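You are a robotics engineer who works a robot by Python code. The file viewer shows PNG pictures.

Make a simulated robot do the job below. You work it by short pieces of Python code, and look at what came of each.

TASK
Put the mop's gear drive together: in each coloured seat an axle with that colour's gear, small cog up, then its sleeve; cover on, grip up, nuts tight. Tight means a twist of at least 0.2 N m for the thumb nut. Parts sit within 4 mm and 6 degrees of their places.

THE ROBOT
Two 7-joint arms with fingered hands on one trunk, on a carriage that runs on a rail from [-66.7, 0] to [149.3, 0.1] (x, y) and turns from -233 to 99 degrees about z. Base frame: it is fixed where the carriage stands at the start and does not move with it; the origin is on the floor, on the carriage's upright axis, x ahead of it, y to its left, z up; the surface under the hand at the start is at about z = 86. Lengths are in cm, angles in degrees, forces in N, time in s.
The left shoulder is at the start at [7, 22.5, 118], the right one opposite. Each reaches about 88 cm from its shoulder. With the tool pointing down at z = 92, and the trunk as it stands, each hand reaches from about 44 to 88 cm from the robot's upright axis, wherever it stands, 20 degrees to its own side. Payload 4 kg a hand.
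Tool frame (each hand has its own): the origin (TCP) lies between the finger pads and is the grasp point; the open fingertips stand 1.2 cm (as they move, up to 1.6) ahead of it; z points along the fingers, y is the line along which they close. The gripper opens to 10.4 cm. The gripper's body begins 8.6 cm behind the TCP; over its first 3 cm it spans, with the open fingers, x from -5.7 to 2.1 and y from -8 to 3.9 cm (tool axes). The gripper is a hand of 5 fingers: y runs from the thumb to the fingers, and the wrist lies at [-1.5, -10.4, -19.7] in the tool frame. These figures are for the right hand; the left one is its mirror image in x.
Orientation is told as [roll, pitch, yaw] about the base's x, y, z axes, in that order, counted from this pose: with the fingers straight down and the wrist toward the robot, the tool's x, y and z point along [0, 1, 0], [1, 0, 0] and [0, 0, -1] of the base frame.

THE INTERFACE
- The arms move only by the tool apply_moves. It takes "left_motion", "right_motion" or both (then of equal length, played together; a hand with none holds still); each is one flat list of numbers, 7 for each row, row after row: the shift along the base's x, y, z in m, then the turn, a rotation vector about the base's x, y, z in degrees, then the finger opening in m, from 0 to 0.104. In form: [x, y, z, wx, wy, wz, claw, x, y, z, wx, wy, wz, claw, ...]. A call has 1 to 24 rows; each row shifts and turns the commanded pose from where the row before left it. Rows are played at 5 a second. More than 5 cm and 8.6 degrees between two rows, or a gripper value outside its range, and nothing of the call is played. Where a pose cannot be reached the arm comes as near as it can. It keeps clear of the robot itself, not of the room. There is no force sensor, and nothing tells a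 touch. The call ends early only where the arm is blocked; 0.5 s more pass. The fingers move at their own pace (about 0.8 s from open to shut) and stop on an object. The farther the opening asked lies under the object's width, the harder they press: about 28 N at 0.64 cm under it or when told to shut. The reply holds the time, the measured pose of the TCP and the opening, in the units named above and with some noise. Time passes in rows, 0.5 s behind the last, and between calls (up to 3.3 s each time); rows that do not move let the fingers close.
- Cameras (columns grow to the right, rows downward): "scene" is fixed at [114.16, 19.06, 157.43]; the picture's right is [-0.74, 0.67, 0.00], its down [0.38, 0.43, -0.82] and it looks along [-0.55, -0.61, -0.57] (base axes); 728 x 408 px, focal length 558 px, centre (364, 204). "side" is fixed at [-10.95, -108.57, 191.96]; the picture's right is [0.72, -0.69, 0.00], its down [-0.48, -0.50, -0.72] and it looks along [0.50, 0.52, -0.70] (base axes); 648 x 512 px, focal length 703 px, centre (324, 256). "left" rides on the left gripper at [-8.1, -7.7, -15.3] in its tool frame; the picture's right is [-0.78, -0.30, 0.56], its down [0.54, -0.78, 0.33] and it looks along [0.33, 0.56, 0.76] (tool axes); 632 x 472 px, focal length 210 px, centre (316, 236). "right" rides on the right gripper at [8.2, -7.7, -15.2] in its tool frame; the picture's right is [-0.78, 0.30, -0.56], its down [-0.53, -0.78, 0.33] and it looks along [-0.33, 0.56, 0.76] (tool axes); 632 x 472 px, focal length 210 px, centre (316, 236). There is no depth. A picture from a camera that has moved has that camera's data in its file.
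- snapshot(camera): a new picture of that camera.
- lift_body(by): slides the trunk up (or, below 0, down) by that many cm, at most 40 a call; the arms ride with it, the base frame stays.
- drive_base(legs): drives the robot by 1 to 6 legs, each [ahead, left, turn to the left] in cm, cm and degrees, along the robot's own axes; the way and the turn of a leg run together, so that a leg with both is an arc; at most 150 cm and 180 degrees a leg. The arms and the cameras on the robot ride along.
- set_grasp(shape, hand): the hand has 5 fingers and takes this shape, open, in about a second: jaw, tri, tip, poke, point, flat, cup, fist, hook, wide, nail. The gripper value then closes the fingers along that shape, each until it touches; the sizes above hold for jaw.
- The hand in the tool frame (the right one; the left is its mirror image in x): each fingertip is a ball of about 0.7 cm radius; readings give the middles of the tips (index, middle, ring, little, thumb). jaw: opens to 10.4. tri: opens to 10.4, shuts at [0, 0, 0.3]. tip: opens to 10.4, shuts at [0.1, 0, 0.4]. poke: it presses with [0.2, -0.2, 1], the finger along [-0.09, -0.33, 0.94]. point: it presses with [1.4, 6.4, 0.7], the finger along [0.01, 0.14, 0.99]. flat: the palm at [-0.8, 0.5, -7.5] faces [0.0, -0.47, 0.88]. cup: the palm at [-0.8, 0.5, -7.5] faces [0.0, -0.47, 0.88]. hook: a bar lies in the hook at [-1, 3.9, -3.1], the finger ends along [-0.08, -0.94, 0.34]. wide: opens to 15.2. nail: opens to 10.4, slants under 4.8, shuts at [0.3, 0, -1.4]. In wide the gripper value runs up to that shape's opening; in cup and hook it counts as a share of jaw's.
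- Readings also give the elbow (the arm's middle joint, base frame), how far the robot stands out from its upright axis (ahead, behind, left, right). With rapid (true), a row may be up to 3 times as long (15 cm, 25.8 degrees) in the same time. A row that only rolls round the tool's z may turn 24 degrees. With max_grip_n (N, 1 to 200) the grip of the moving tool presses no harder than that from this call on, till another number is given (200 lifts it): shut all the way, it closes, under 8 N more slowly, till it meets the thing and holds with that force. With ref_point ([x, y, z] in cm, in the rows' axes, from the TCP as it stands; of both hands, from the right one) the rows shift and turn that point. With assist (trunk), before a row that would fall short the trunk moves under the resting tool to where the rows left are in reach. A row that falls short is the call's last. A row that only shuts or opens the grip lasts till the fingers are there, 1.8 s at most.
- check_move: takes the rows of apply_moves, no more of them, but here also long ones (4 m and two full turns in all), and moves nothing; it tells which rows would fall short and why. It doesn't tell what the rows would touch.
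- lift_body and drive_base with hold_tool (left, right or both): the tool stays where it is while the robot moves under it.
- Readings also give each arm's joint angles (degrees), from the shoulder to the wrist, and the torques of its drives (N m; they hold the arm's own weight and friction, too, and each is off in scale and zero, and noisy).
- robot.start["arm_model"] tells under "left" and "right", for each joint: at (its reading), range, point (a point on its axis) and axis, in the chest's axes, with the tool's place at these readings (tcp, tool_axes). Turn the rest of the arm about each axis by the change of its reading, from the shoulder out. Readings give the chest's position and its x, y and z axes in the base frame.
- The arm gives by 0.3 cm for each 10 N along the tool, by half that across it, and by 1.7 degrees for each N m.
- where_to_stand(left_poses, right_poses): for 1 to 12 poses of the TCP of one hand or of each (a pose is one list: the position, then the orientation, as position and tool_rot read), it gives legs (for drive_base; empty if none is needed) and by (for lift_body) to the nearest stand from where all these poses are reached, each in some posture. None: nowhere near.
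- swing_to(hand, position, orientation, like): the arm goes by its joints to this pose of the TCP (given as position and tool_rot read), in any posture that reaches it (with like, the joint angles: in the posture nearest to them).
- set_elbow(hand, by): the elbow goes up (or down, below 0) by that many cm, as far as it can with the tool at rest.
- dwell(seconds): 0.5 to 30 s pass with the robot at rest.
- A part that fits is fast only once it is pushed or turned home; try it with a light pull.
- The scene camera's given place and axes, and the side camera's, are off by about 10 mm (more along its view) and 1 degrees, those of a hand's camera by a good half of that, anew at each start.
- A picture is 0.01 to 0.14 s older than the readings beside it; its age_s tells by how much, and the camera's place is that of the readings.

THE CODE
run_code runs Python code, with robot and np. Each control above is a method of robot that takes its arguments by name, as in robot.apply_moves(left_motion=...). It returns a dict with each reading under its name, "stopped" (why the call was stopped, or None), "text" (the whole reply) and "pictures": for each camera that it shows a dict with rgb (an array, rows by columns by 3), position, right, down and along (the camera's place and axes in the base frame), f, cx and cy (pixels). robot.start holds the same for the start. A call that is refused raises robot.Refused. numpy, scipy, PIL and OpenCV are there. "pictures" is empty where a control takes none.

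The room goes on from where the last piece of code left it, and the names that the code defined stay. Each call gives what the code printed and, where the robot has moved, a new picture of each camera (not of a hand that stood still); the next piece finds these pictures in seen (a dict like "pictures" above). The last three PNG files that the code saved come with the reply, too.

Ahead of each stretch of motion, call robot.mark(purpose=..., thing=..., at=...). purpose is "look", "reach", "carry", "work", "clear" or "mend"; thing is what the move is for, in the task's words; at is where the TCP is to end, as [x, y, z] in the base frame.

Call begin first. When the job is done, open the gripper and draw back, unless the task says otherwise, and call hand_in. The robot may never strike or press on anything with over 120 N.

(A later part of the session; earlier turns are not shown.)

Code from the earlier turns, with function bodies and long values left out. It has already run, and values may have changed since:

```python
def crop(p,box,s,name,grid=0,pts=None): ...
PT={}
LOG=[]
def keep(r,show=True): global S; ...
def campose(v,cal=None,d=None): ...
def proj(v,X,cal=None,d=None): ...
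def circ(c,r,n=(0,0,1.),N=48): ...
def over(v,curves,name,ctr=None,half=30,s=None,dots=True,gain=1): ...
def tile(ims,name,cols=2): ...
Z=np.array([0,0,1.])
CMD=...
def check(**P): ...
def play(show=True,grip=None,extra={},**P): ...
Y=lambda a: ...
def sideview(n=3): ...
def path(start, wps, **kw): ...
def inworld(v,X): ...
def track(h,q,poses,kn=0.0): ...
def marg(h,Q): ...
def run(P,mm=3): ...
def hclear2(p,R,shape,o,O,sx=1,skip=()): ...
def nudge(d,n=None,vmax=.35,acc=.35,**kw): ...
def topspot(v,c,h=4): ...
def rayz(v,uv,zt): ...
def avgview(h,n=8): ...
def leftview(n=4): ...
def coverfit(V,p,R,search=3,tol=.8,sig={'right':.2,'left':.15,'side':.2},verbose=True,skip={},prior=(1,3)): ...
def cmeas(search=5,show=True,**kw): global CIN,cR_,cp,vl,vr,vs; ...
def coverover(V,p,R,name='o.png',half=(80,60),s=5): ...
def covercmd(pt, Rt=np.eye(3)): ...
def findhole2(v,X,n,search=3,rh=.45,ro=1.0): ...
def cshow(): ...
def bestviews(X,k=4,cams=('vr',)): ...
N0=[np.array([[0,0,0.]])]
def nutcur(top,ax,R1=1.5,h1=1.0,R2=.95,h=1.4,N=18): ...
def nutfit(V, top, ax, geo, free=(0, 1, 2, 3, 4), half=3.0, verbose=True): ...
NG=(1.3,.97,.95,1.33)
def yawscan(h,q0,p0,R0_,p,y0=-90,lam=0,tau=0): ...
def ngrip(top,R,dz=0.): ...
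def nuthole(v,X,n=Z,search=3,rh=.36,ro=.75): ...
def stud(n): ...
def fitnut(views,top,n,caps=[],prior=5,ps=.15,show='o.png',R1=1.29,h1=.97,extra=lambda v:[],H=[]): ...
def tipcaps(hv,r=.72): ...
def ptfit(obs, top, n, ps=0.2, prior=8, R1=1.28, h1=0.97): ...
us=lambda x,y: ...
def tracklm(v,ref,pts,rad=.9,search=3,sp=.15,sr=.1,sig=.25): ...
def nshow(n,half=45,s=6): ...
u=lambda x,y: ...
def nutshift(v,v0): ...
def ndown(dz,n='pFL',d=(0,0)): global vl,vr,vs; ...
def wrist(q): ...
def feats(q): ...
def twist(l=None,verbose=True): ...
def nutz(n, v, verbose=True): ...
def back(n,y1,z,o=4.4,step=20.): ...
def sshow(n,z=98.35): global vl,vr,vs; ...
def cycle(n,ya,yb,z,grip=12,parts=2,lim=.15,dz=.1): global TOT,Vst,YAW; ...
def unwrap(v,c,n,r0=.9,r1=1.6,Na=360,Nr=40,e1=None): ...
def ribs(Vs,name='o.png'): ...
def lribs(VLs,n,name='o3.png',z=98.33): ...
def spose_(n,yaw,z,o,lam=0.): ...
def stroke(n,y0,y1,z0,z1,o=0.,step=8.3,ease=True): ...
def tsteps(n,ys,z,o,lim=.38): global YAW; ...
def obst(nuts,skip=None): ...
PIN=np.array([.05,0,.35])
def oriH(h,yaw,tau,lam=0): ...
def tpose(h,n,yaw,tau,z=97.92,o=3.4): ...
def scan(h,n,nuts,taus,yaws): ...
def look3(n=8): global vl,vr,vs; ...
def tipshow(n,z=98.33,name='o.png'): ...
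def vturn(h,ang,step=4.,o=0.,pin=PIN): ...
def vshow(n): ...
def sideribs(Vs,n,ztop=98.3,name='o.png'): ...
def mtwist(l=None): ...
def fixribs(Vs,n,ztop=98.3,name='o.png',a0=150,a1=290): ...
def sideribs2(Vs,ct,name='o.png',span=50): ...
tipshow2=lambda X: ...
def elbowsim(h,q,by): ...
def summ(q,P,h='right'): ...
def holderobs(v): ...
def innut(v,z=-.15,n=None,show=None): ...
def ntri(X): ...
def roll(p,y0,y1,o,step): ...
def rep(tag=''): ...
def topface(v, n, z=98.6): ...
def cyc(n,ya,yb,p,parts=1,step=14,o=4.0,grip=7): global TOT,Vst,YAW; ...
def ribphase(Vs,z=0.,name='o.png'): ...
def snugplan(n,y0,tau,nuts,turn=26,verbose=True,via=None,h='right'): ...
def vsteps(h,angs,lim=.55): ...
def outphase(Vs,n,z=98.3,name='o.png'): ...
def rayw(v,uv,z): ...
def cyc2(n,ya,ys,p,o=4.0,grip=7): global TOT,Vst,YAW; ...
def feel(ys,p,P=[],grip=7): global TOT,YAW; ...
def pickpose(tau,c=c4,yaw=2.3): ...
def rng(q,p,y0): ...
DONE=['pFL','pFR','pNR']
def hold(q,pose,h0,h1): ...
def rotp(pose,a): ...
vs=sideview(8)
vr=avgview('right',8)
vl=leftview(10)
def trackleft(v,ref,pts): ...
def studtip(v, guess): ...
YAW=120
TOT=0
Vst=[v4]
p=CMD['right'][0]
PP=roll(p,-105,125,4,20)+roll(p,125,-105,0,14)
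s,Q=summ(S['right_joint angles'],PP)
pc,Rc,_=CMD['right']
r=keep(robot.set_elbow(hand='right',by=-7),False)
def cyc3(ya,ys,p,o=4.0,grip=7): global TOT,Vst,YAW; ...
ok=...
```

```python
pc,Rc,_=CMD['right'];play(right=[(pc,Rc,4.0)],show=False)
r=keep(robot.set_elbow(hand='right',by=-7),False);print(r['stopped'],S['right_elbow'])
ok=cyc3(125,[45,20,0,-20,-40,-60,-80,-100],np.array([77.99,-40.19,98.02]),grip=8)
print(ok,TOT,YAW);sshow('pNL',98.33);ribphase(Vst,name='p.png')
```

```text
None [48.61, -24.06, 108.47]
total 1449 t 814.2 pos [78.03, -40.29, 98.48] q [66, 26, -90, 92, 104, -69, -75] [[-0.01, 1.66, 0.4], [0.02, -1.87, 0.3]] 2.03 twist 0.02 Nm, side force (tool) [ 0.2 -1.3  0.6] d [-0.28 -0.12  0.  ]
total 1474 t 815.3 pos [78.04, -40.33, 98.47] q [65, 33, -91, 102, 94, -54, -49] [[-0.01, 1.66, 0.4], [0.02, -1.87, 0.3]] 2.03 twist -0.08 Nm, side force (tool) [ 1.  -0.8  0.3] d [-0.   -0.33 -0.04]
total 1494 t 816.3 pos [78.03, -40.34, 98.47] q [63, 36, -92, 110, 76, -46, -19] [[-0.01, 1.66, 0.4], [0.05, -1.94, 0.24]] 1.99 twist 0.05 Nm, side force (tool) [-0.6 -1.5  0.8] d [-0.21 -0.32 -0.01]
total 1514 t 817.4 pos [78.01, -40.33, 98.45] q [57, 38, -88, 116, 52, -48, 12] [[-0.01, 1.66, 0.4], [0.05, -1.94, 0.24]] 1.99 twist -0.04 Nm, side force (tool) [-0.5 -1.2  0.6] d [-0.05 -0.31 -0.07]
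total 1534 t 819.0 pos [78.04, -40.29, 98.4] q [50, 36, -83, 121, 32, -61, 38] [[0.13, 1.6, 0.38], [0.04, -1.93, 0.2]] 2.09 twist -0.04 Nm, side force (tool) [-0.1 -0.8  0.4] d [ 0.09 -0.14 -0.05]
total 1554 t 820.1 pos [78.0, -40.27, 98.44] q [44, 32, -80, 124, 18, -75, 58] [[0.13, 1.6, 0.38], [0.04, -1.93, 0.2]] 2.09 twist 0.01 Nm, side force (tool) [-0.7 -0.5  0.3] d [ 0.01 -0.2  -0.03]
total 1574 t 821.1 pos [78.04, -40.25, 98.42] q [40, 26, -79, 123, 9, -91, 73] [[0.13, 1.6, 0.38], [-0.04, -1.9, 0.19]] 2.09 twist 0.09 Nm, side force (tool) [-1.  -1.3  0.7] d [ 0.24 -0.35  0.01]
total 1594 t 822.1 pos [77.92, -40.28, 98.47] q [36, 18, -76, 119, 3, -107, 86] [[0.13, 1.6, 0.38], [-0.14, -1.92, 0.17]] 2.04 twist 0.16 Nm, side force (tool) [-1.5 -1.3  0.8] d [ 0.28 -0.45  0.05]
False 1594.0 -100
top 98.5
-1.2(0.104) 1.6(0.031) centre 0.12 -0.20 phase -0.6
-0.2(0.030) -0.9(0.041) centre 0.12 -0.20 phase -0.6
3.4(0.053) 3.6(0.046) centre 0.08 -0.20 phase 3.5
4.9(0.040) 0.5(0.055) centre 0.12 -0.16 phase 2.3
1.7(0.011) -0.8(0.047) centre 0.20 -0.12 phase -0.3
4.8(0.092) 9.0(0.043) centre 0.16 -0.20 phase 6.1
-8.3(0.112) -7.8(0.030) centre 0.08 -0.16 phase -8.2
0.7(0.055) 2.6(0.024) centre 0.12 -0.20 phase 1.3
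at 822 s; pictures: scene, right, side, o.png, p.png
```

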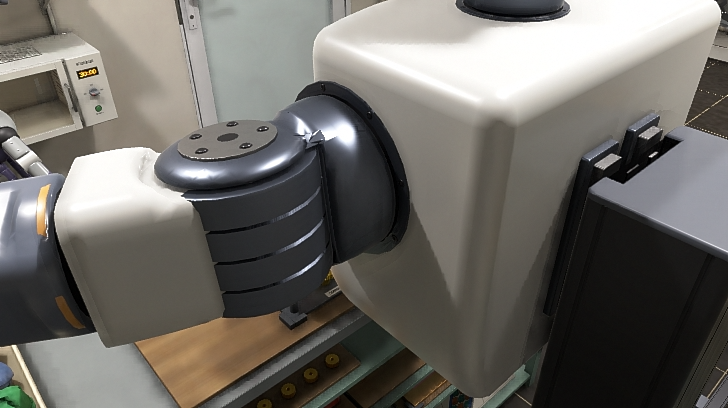

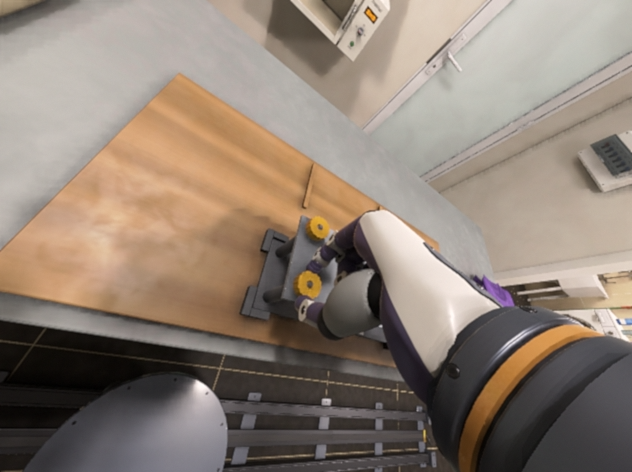

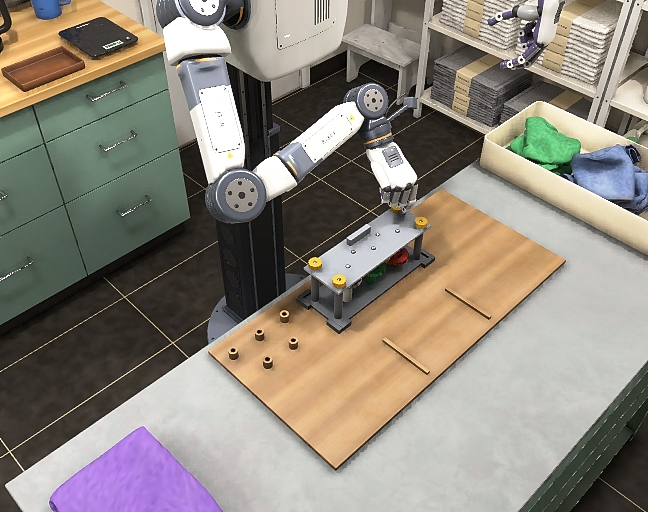

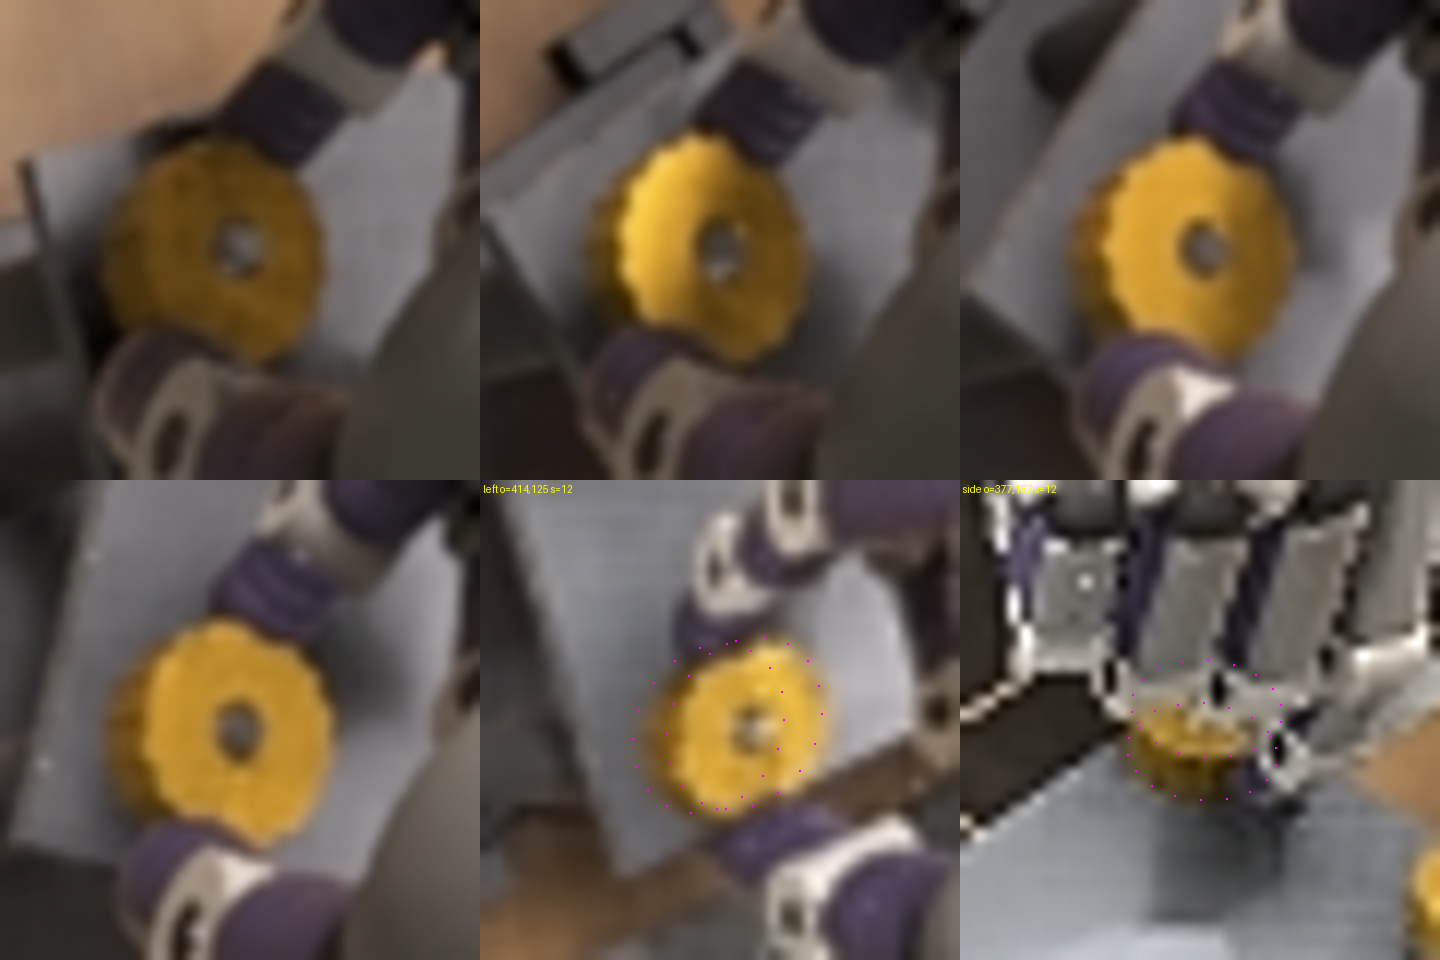

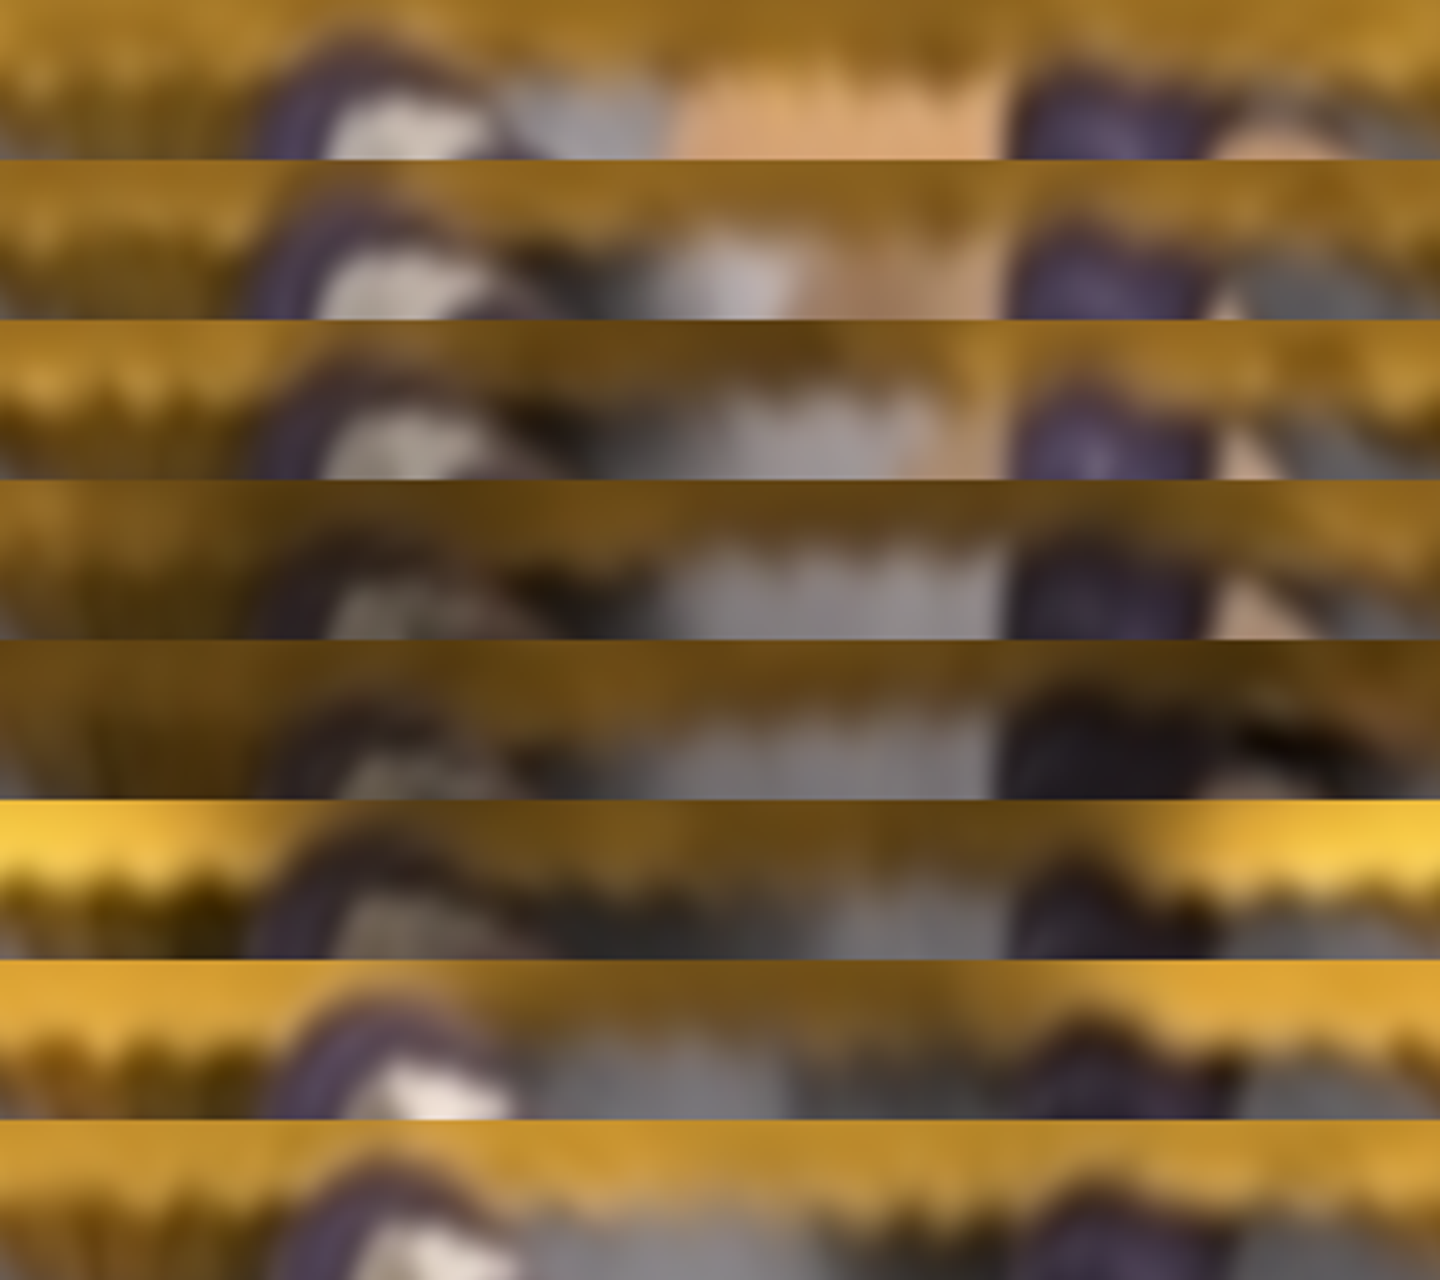

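```python
for y0 in(20,12,5,0):
    P=snugplan('pNL',y0,-63,DONE,turn=44)
```

```text
pNL 20 -63 20 marg 6 min|j6| 41 end [  51.   19. -116.  119.  -30.  -94.   29.] arm 11.1 maxstep 10 path clear (0.67, 'pNLn') work clear (0.47, 'cover') elbow [ 36. -33. 127.]
pNL 12 -63 20 marg 6 min|j6| 53 end [  49.   15. -115.  116.  -27. -102.   31.] arm 11.1 maxstep 9 path clear (0.68, 'pNLn') work clear (0.53, 'cover') elbow [ 39. -34. 126.]
pNL 5 -63 19 marg 6 min|j6| 64 end [  49.   11. -113.  112.  -24. -108.   33.] arm 10.1 maxstep 9 path clear (0.68, 'pNLn') work clear (0.56, 'cover') elbow [ 41. -35. 125.]
pNL 0 -63 18 marg 3 min|j6| 71 end [  48.    8. -112.  110.  -22. -112.   35.] arm 9.7 maxstep 8 path clear (0.68, 'pNLn') work clear (0.52, 'cover') elbow [ 42. -35. 124.]
at 822 s; pictures: none, as the robot has not moved
```

```python
P=snugplan('pNL',15,-63,DONE,turn=44)
pc,Rc,_=CMD['right']
robot.mark(purpose="reach",thing="thumb nut",at=[78.0,-39.85,98.1])
play(right=[(pc,Rc,3.7)],show=False)
run(P)
look3();print(inworld(vr,PIN));c=np.array([*PT['pNL'][:2],98.33])
t,a=fitnut([vr],c,Z,tipcaps(vr),prior=.3,ps=.4,show=None);print('shift',t-c)
T=inworld(vr,np.array(S['right_fingertips'])[[0,4]])
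tile([over(v,[circ(c_,.68,c_-campose(v)[1],20) for c_ in T]+nutcur(c,Z,*NG)[:1],None,half=24,s=12,gain=1.2) for v in (vl,vs)]+[over(vr,nutcur(t,Z,*NG),None,half=24,s=12,gain=1.3)],'o.png',cols=3)
```

```text
pNL 15 -63 20 marg 6 min|j6| 49 end [  50.   16. -115.  117.  -28.  -99.   30.] arm 11.1 maxstep 10 path clear (0.68, 'pNLn') work clear (0.51, 'cover') elbow [ 38. -34. 126.]
20 [  72.   35. -133.  124.  -46.  -49.   39.] marg 6.4 j2 36 clear 11.1 every row is in reach
t 827.8 right pos [ 77.98 -39.91  99.43] err [-0.02 -0.04  0.31] rot [-62.5, -0.1, 15.0] rerr [0.51 0.03 0.  ] open 4.0 
  tips [[0.04, 2.59, 0.39], [-0.86, -0.44, -4.75], [-2.48, -0.65, -5.46], [-3.69, -0.85, -6.22], [-0.02, -2.76, 0.23]] 
  q [66.0, 39.8, -124.9, 125.0, -42.9, -43.6, 31.6] tau [12.49, 0.97, 4.54, 3.8, -0.34, -0.16, 0.18]
tool [ 77.92 -39.94  99.4 ] [-62.84  -0.1   15.  ]
[ 77.99 -40.22  99.19]
nut top [ 78.17 -39.93  98.23] bottom [ 78.17 -39.93  96.9 ] lean [-0.1  -0.01] [(48, 23)] score -51.1
shift [ 0.1   0.22 -0.1 ]
at 828 s; pictures: scene, right, side, o.png
```

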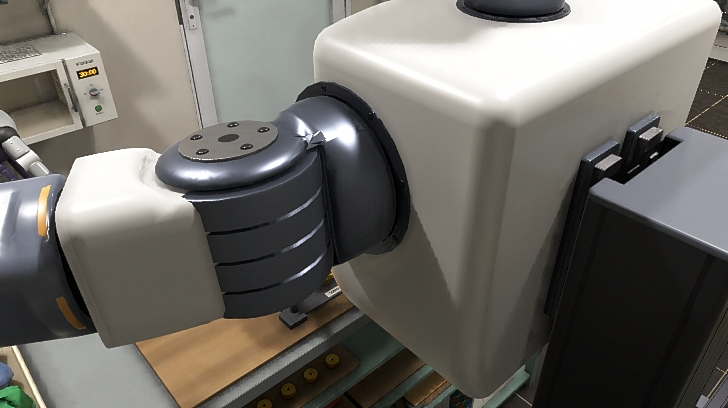

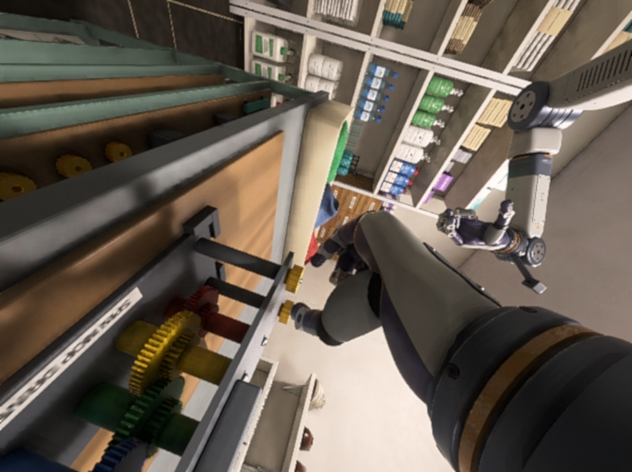

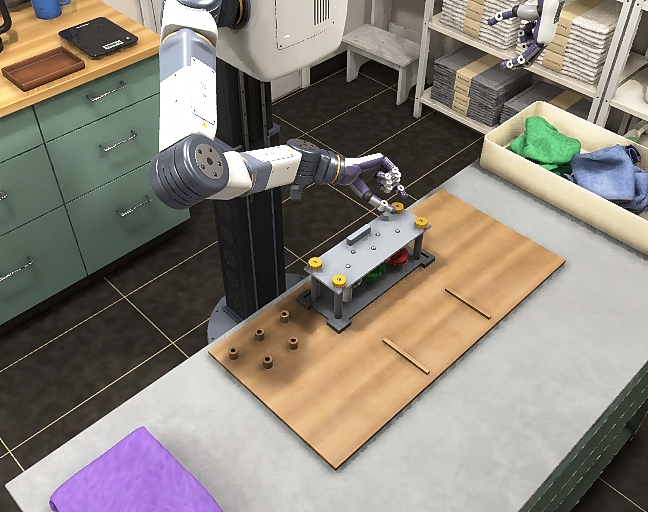

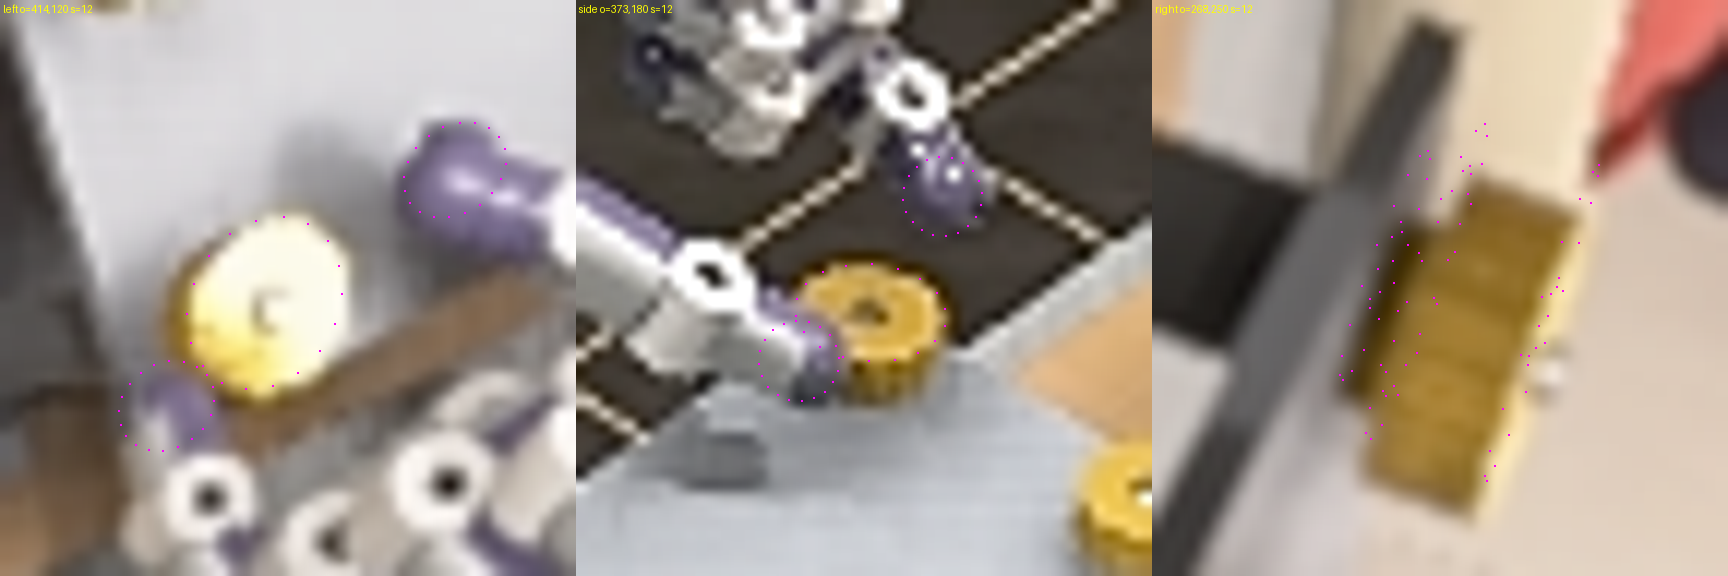

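```python
nudge([.08,.0,-1.36],vmax=.6,acc=.4,show=False)
look3();print(inworld(vr,PIN));T=inworld(vr,np.array(S['right_fingertips'])[[0,4]]);print(T);twist()
tile([over(v,[circ(c_,.68,c_-campose(v)[1],20) for c_ in T]+nutcur(c,Z,*NG)[:1],None,half=h_,s=s_,gain=1.2) for v,h_,s_ in ((vl,24,12),(vs,24,12),(vr,48,6))],'o.png',cols=3)
```

```text
tool [ 78.09 -39.97  98.1 ] [-62.67  -0.15  14.84]
[ 78.16 -40.24  97.89]
[[ 80.67 -39.62  97.89]
 [ 75.47 -40.88  98.  ]]
twist 0.05 Nm, side force (tool) [-0.3  0.1 -0. ] d [-0.04 -0.03  0.03]
at 829 s; pictures: scene, right, side, o.png
```

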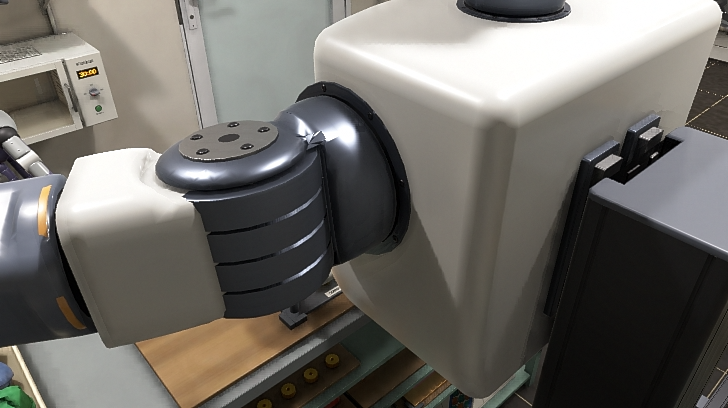

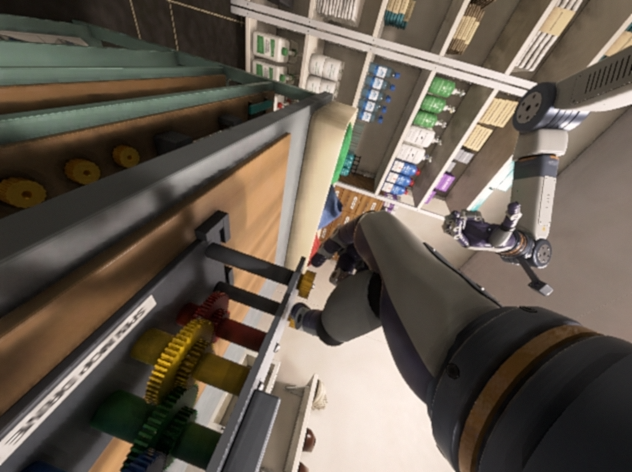

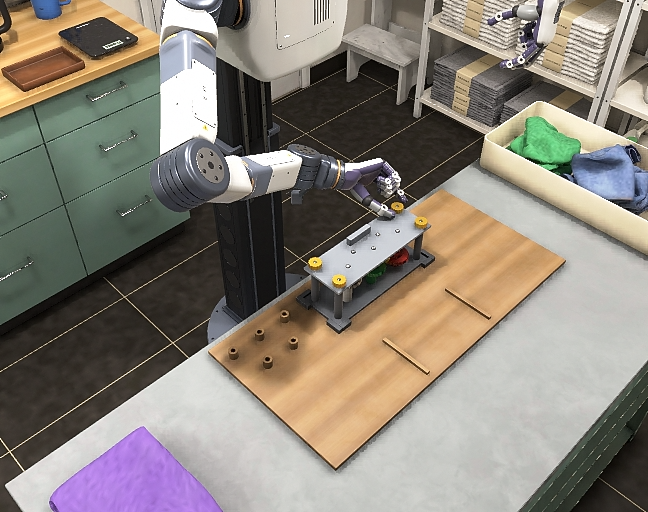

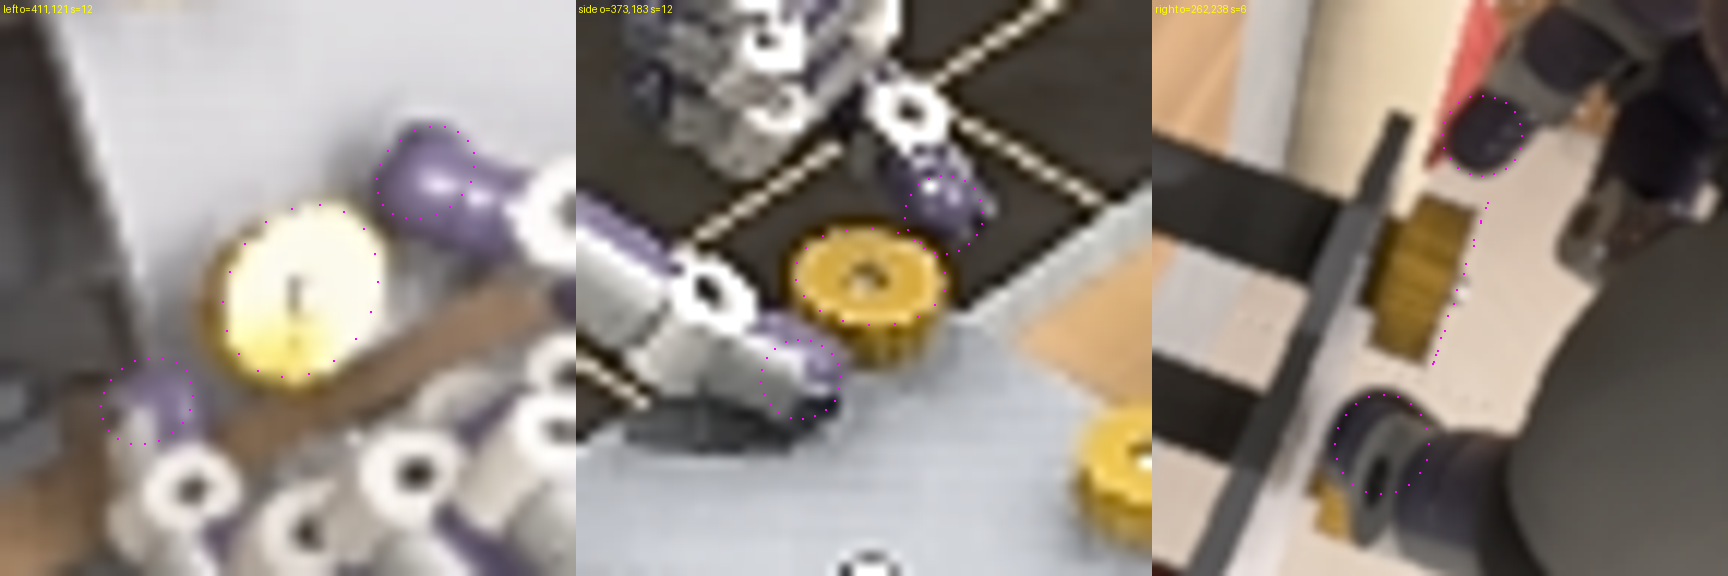

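```python
robot.mark(purpose="work",thing="thumb nut",at=[78.2,-39.9,98.0])
pc,Rc,_=CMD['right'];pn=pc+[0,0,-.1]
play(right=[(pn,Rc,3.7),(pn,Rc,0.)],grip=25)
print('M',mtwist());twist()
VLs=[leftview(6)];Vst=[avgview('right',10)];VSs=[sideview(6)]
vsteps('right',(8,8,8),lim=1.0)
outphase(VSs,'pNL');outphase(VLs,'pNL',name='p.png')
```

```text
t 830.4 right pos [ 78.09 -39.89  98.02] err [ 0.01 -0.02  0.36] rot [-62.6, -0.1, 15.1] rerr [0.41 0.01 0.1 ] open 2.25 
  tips [[0.04, 1.53, 0.23], [-0.79, -0.42, -4.96], [-2.55, -0.72, -5.79], [-3.6, -0.75, -6.33], [0.02, -1.9, 0.21]] 
  q [63.9, 39.2, -124.4, 122.7, -45.0, -43.0, 32.8] tau [12.9, 2.02, 4.05, 3.94, -0.38, -0.18, 0.2]
M -0.06272735975060034
twist 0.11 Nm, side force (tool) [-0.2  0.6 -0.3] d [-0.06  0.06  0.08]
8 err [0.13 0.01 0.55] rerr [ 0.67 -0.52  0.2 ] [[0.11, 1.46, 0.28], [-0.06, -1.87, 0.4]] 1.88 M 0.15 twist -0.00 Nm, side force (tool) [-0.  -0.7  0.4] d [ 0.06 -0.15 -0.02]
8 err [ 0.01 -0.24  0.35] rerr [ 0.7  -0.21 -0.2 ] [[0.11, 1.46, 0.28], [-0.13, -1.82, 0.17]] 1.87 M -0.34 twist 0.06 Nm, side force (tool) [ 2.5  1.  -0.7] d [0.37 0.5  0.16]
8 err [ 0.   -0.26  0.34] rerr [ 0.42 -0.57  0.4 ] [[0.15, 1.37, 0.28], [-0.13, -1.82, 0.17]] 1.84 M -0.41 twist 0.02 Nm, side force (tool) [ 3.1  1.1 -0.8] d [0.48 0.59 0.15]
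[ 78.09 -40.1   98.3 ]
['7.1(1.0)', '5.2(2.8)', '7.3(3.1)', '6.0(0.2)']
['-7.8(12.5)', '4.2(4.3)', '0.3(0.6)', '-10.7(0.8)']
['-2.7(1.6)', '3.9(3.6)', '-6.6(1.2)', '-7.8(0.7)']
['3.3(7.3)', '4.8(1.7)', '-0.2(1.1)', '-4.7(2.1)']
[ 77.99 -40.05  98.3 ]
['-8.6(1.1)', '8.6(2.2)', '7.3(1.7)', '3.1(2.3)']
['-2.0(4.2)', '0.7(5.3)', '8.9(2.2)', '-1.8(4.1)']
['2.2(5.5)', '0.6(1.2)', '9.1(1.8)', '1.2(4.2)']
['4.2(2.0)', '-4.9(1.9)', '-8.8(0.7)', '6.7(4.3)']
at 833 s; pictures: scene, right, side, o.png, p.png
```

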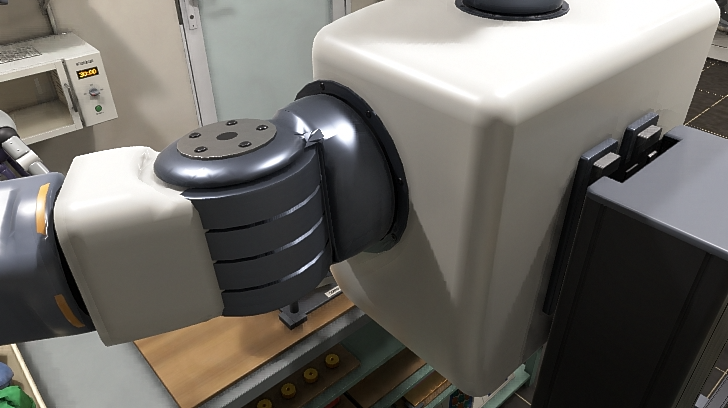

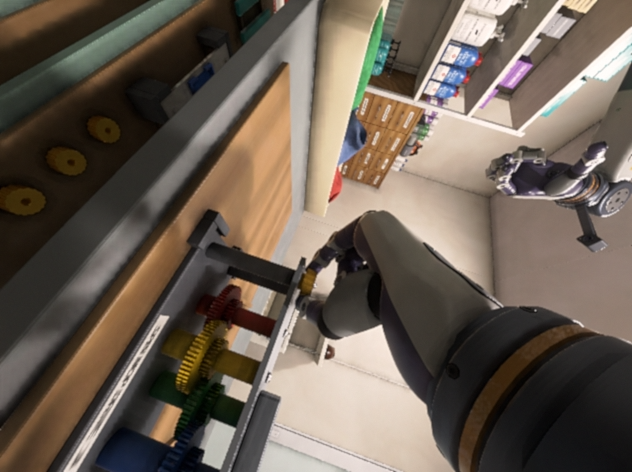

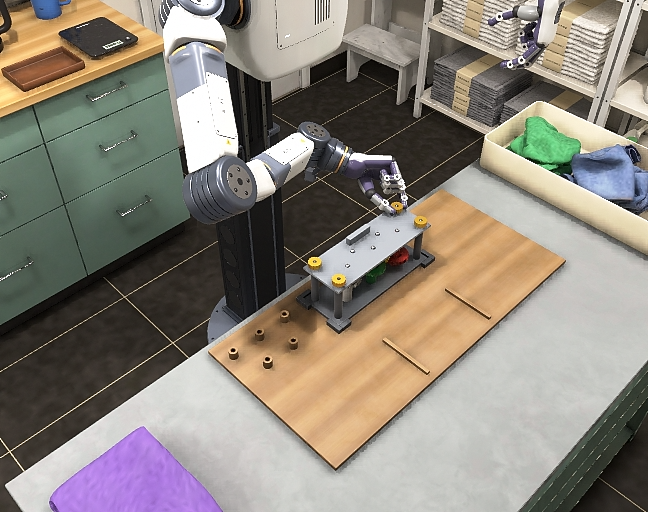

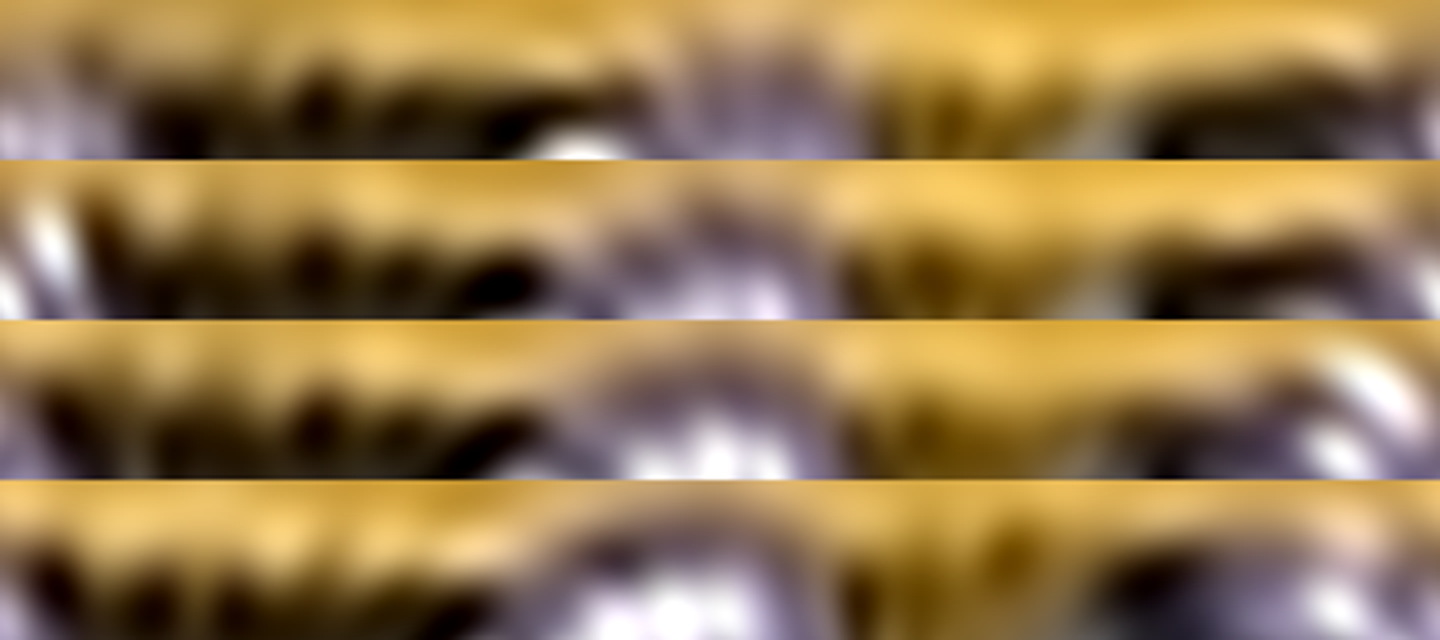

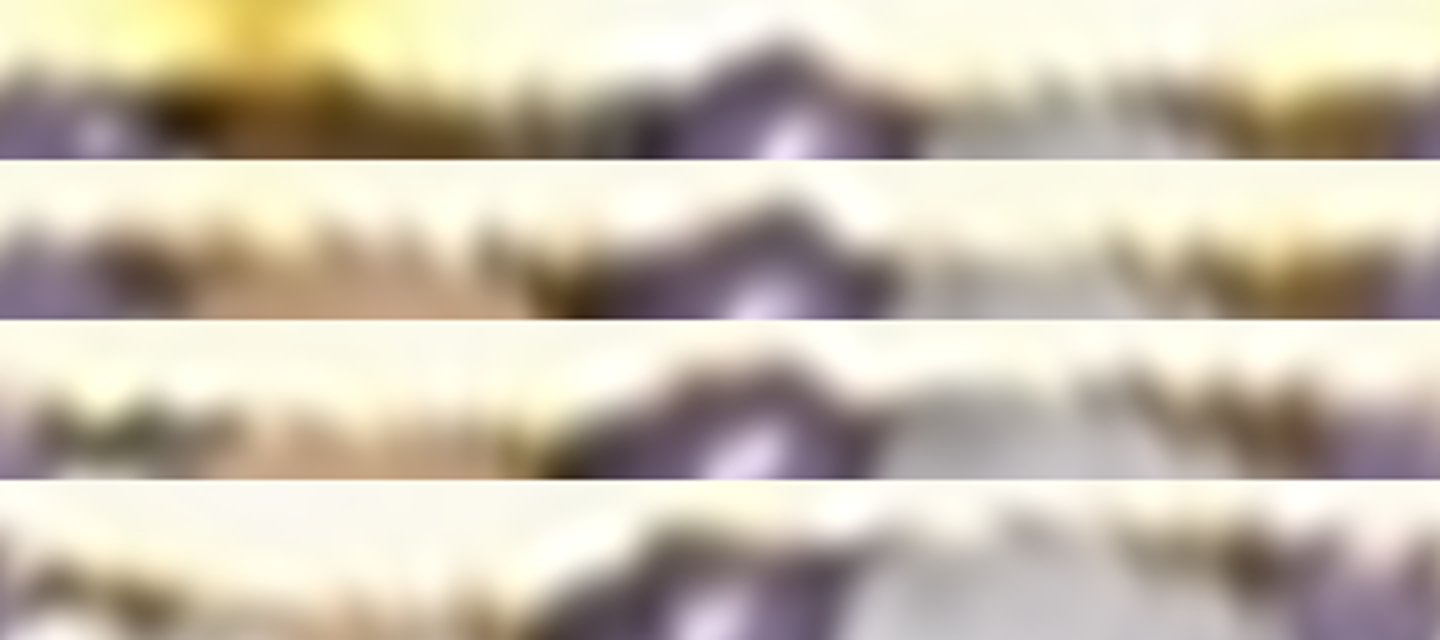

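```python
X=np.array([*PT['pNL'][:2],98.1])
tile([crop(v['rgb'],(288,262,332,306),9,None) for v in Vst]+[over(v,N0,None,ctr=X,half=14,s=14) for v in VLs]+[over(v,N0,None,ctr=X,half=12,s=16) for v in VSs],'o.png',cols=4)
for v in VSs: print(nuthole(v,np.array([78.1,-46.57,98.35]))[0],nuthole(v,np.array([54.45,-40.16,98.35]))[0])
for v in VLs: print(nuthole(v,np.array([78.1,-46.57,98.35]))[0],nuthole(v,np.array([54.45,-40.16,98.35]))[0])
sideribs2(Vst,[0.1,-.2,.3],name='p.png')
```

```text
[421.1  220.79] [315.13 261.95]
[421.1  220.78] [315.14 261.94]
[421.07 220.76] [315.15 261.88]
[420.91 219.99] [314.79 261.59]
[427.1  112.45] [554.15  84.77]
[427.21 112.2 ] [554.36  84.3 ]
[427.1 113. ] [554.34  85.15]
[427.67 113.41] [554.44  85.73]
125.8 118.1 109.6 102.2
at 833 s; pictures: o.png, p.png
```

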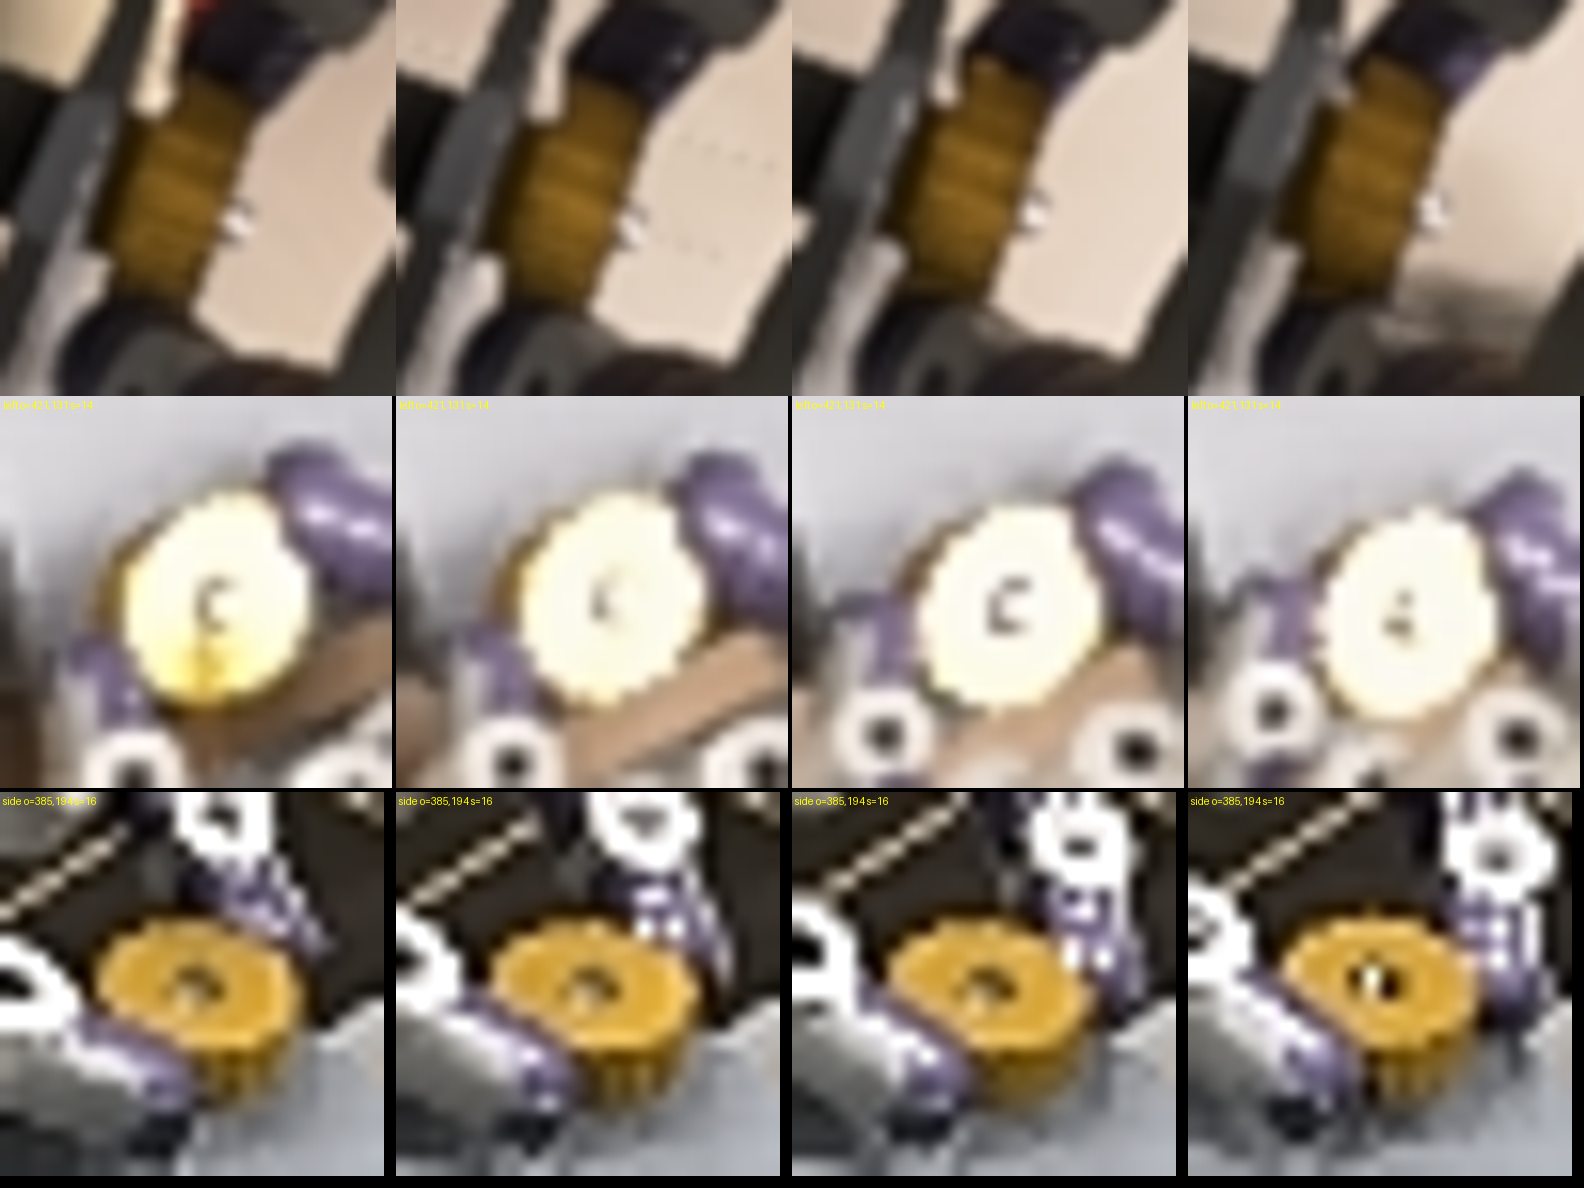

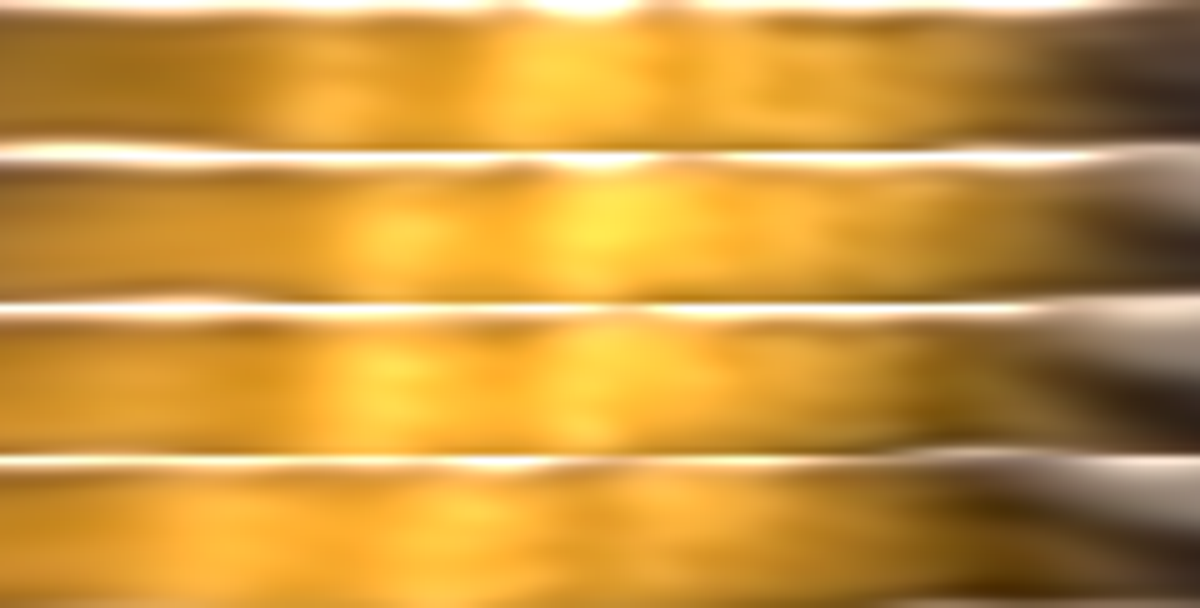

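```python
pc,Rc,_=CMD['right'];pr=np.array([78.0,-40.17,98.02]);yu=15
W=[(pc+[0,0,1.4],Rc,None),(pr+[0,0,1.6],Y(yu),None),(pr,Y(yu),None)]
P=path([pc,Rc,3.8],W,vmax=1.0,wmax=8.3,acc=.6,rnd=.8);O4=obst(DONE+['pNL'])
s,Q=summ(S['right_joint angles'],P+roll(pr,yu,-40,0,14));print(s,min(hclear2(p+[0,0,.35],R,'tip',o,O4,1)[:2] for p,R,o in P[2:]))
robot.mark(purpose="reach",thing="thumb nut",at=[78.05,-40.15,98.4])
play(right=[(pc,Rc,3.8)],show=False)
run(P)
look3();print(nuthole(vs,np.array([78.1,-46.57,98.35]))[0],nuthole(vs,np.array([54.45,-40.16,98.35]))[0]);twist()
t,a=fitnut([vr],inworld(vr,[0,0,0.05]),Z,tipcaps(vr),prior=.5,ps=.3,show=None);print(rayz(vr,proj(vr,t),.07),rayw(vr,proj(vr,t),98.33));tipshow('pNL')
```

```text
marg 0 min|j6| 7 end [  79.   32. -116.  121.   27.  -47.   67.] arm 10.8 maxstep 34 (0.37, 'cover')
13 [ 109.    6. -147.  105.   37.   16.   44.] marg 0.0 j2 34 clear 11.2 every row is in reach
tool [ 78.11 -39.71  98.01] [-62.61  -0.43  -8.78]
[421.13 220.72] [315.15 261.85]
twist 0.03 Nm, side force (tool) [ 0.2  0.1 -0.1] d [0.03 0.03 0.03]
nut top [ 77.84 -39.82  98.05] bottom [ 77.84 -39.82  96.72] lean [0.   0.18] [(48, 23)] score -38.6
[-0.09 -0.27  0.07] [ 104.21 -163.85   98.33]
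at 834 s; pictures: scene, right, side, o.png
```

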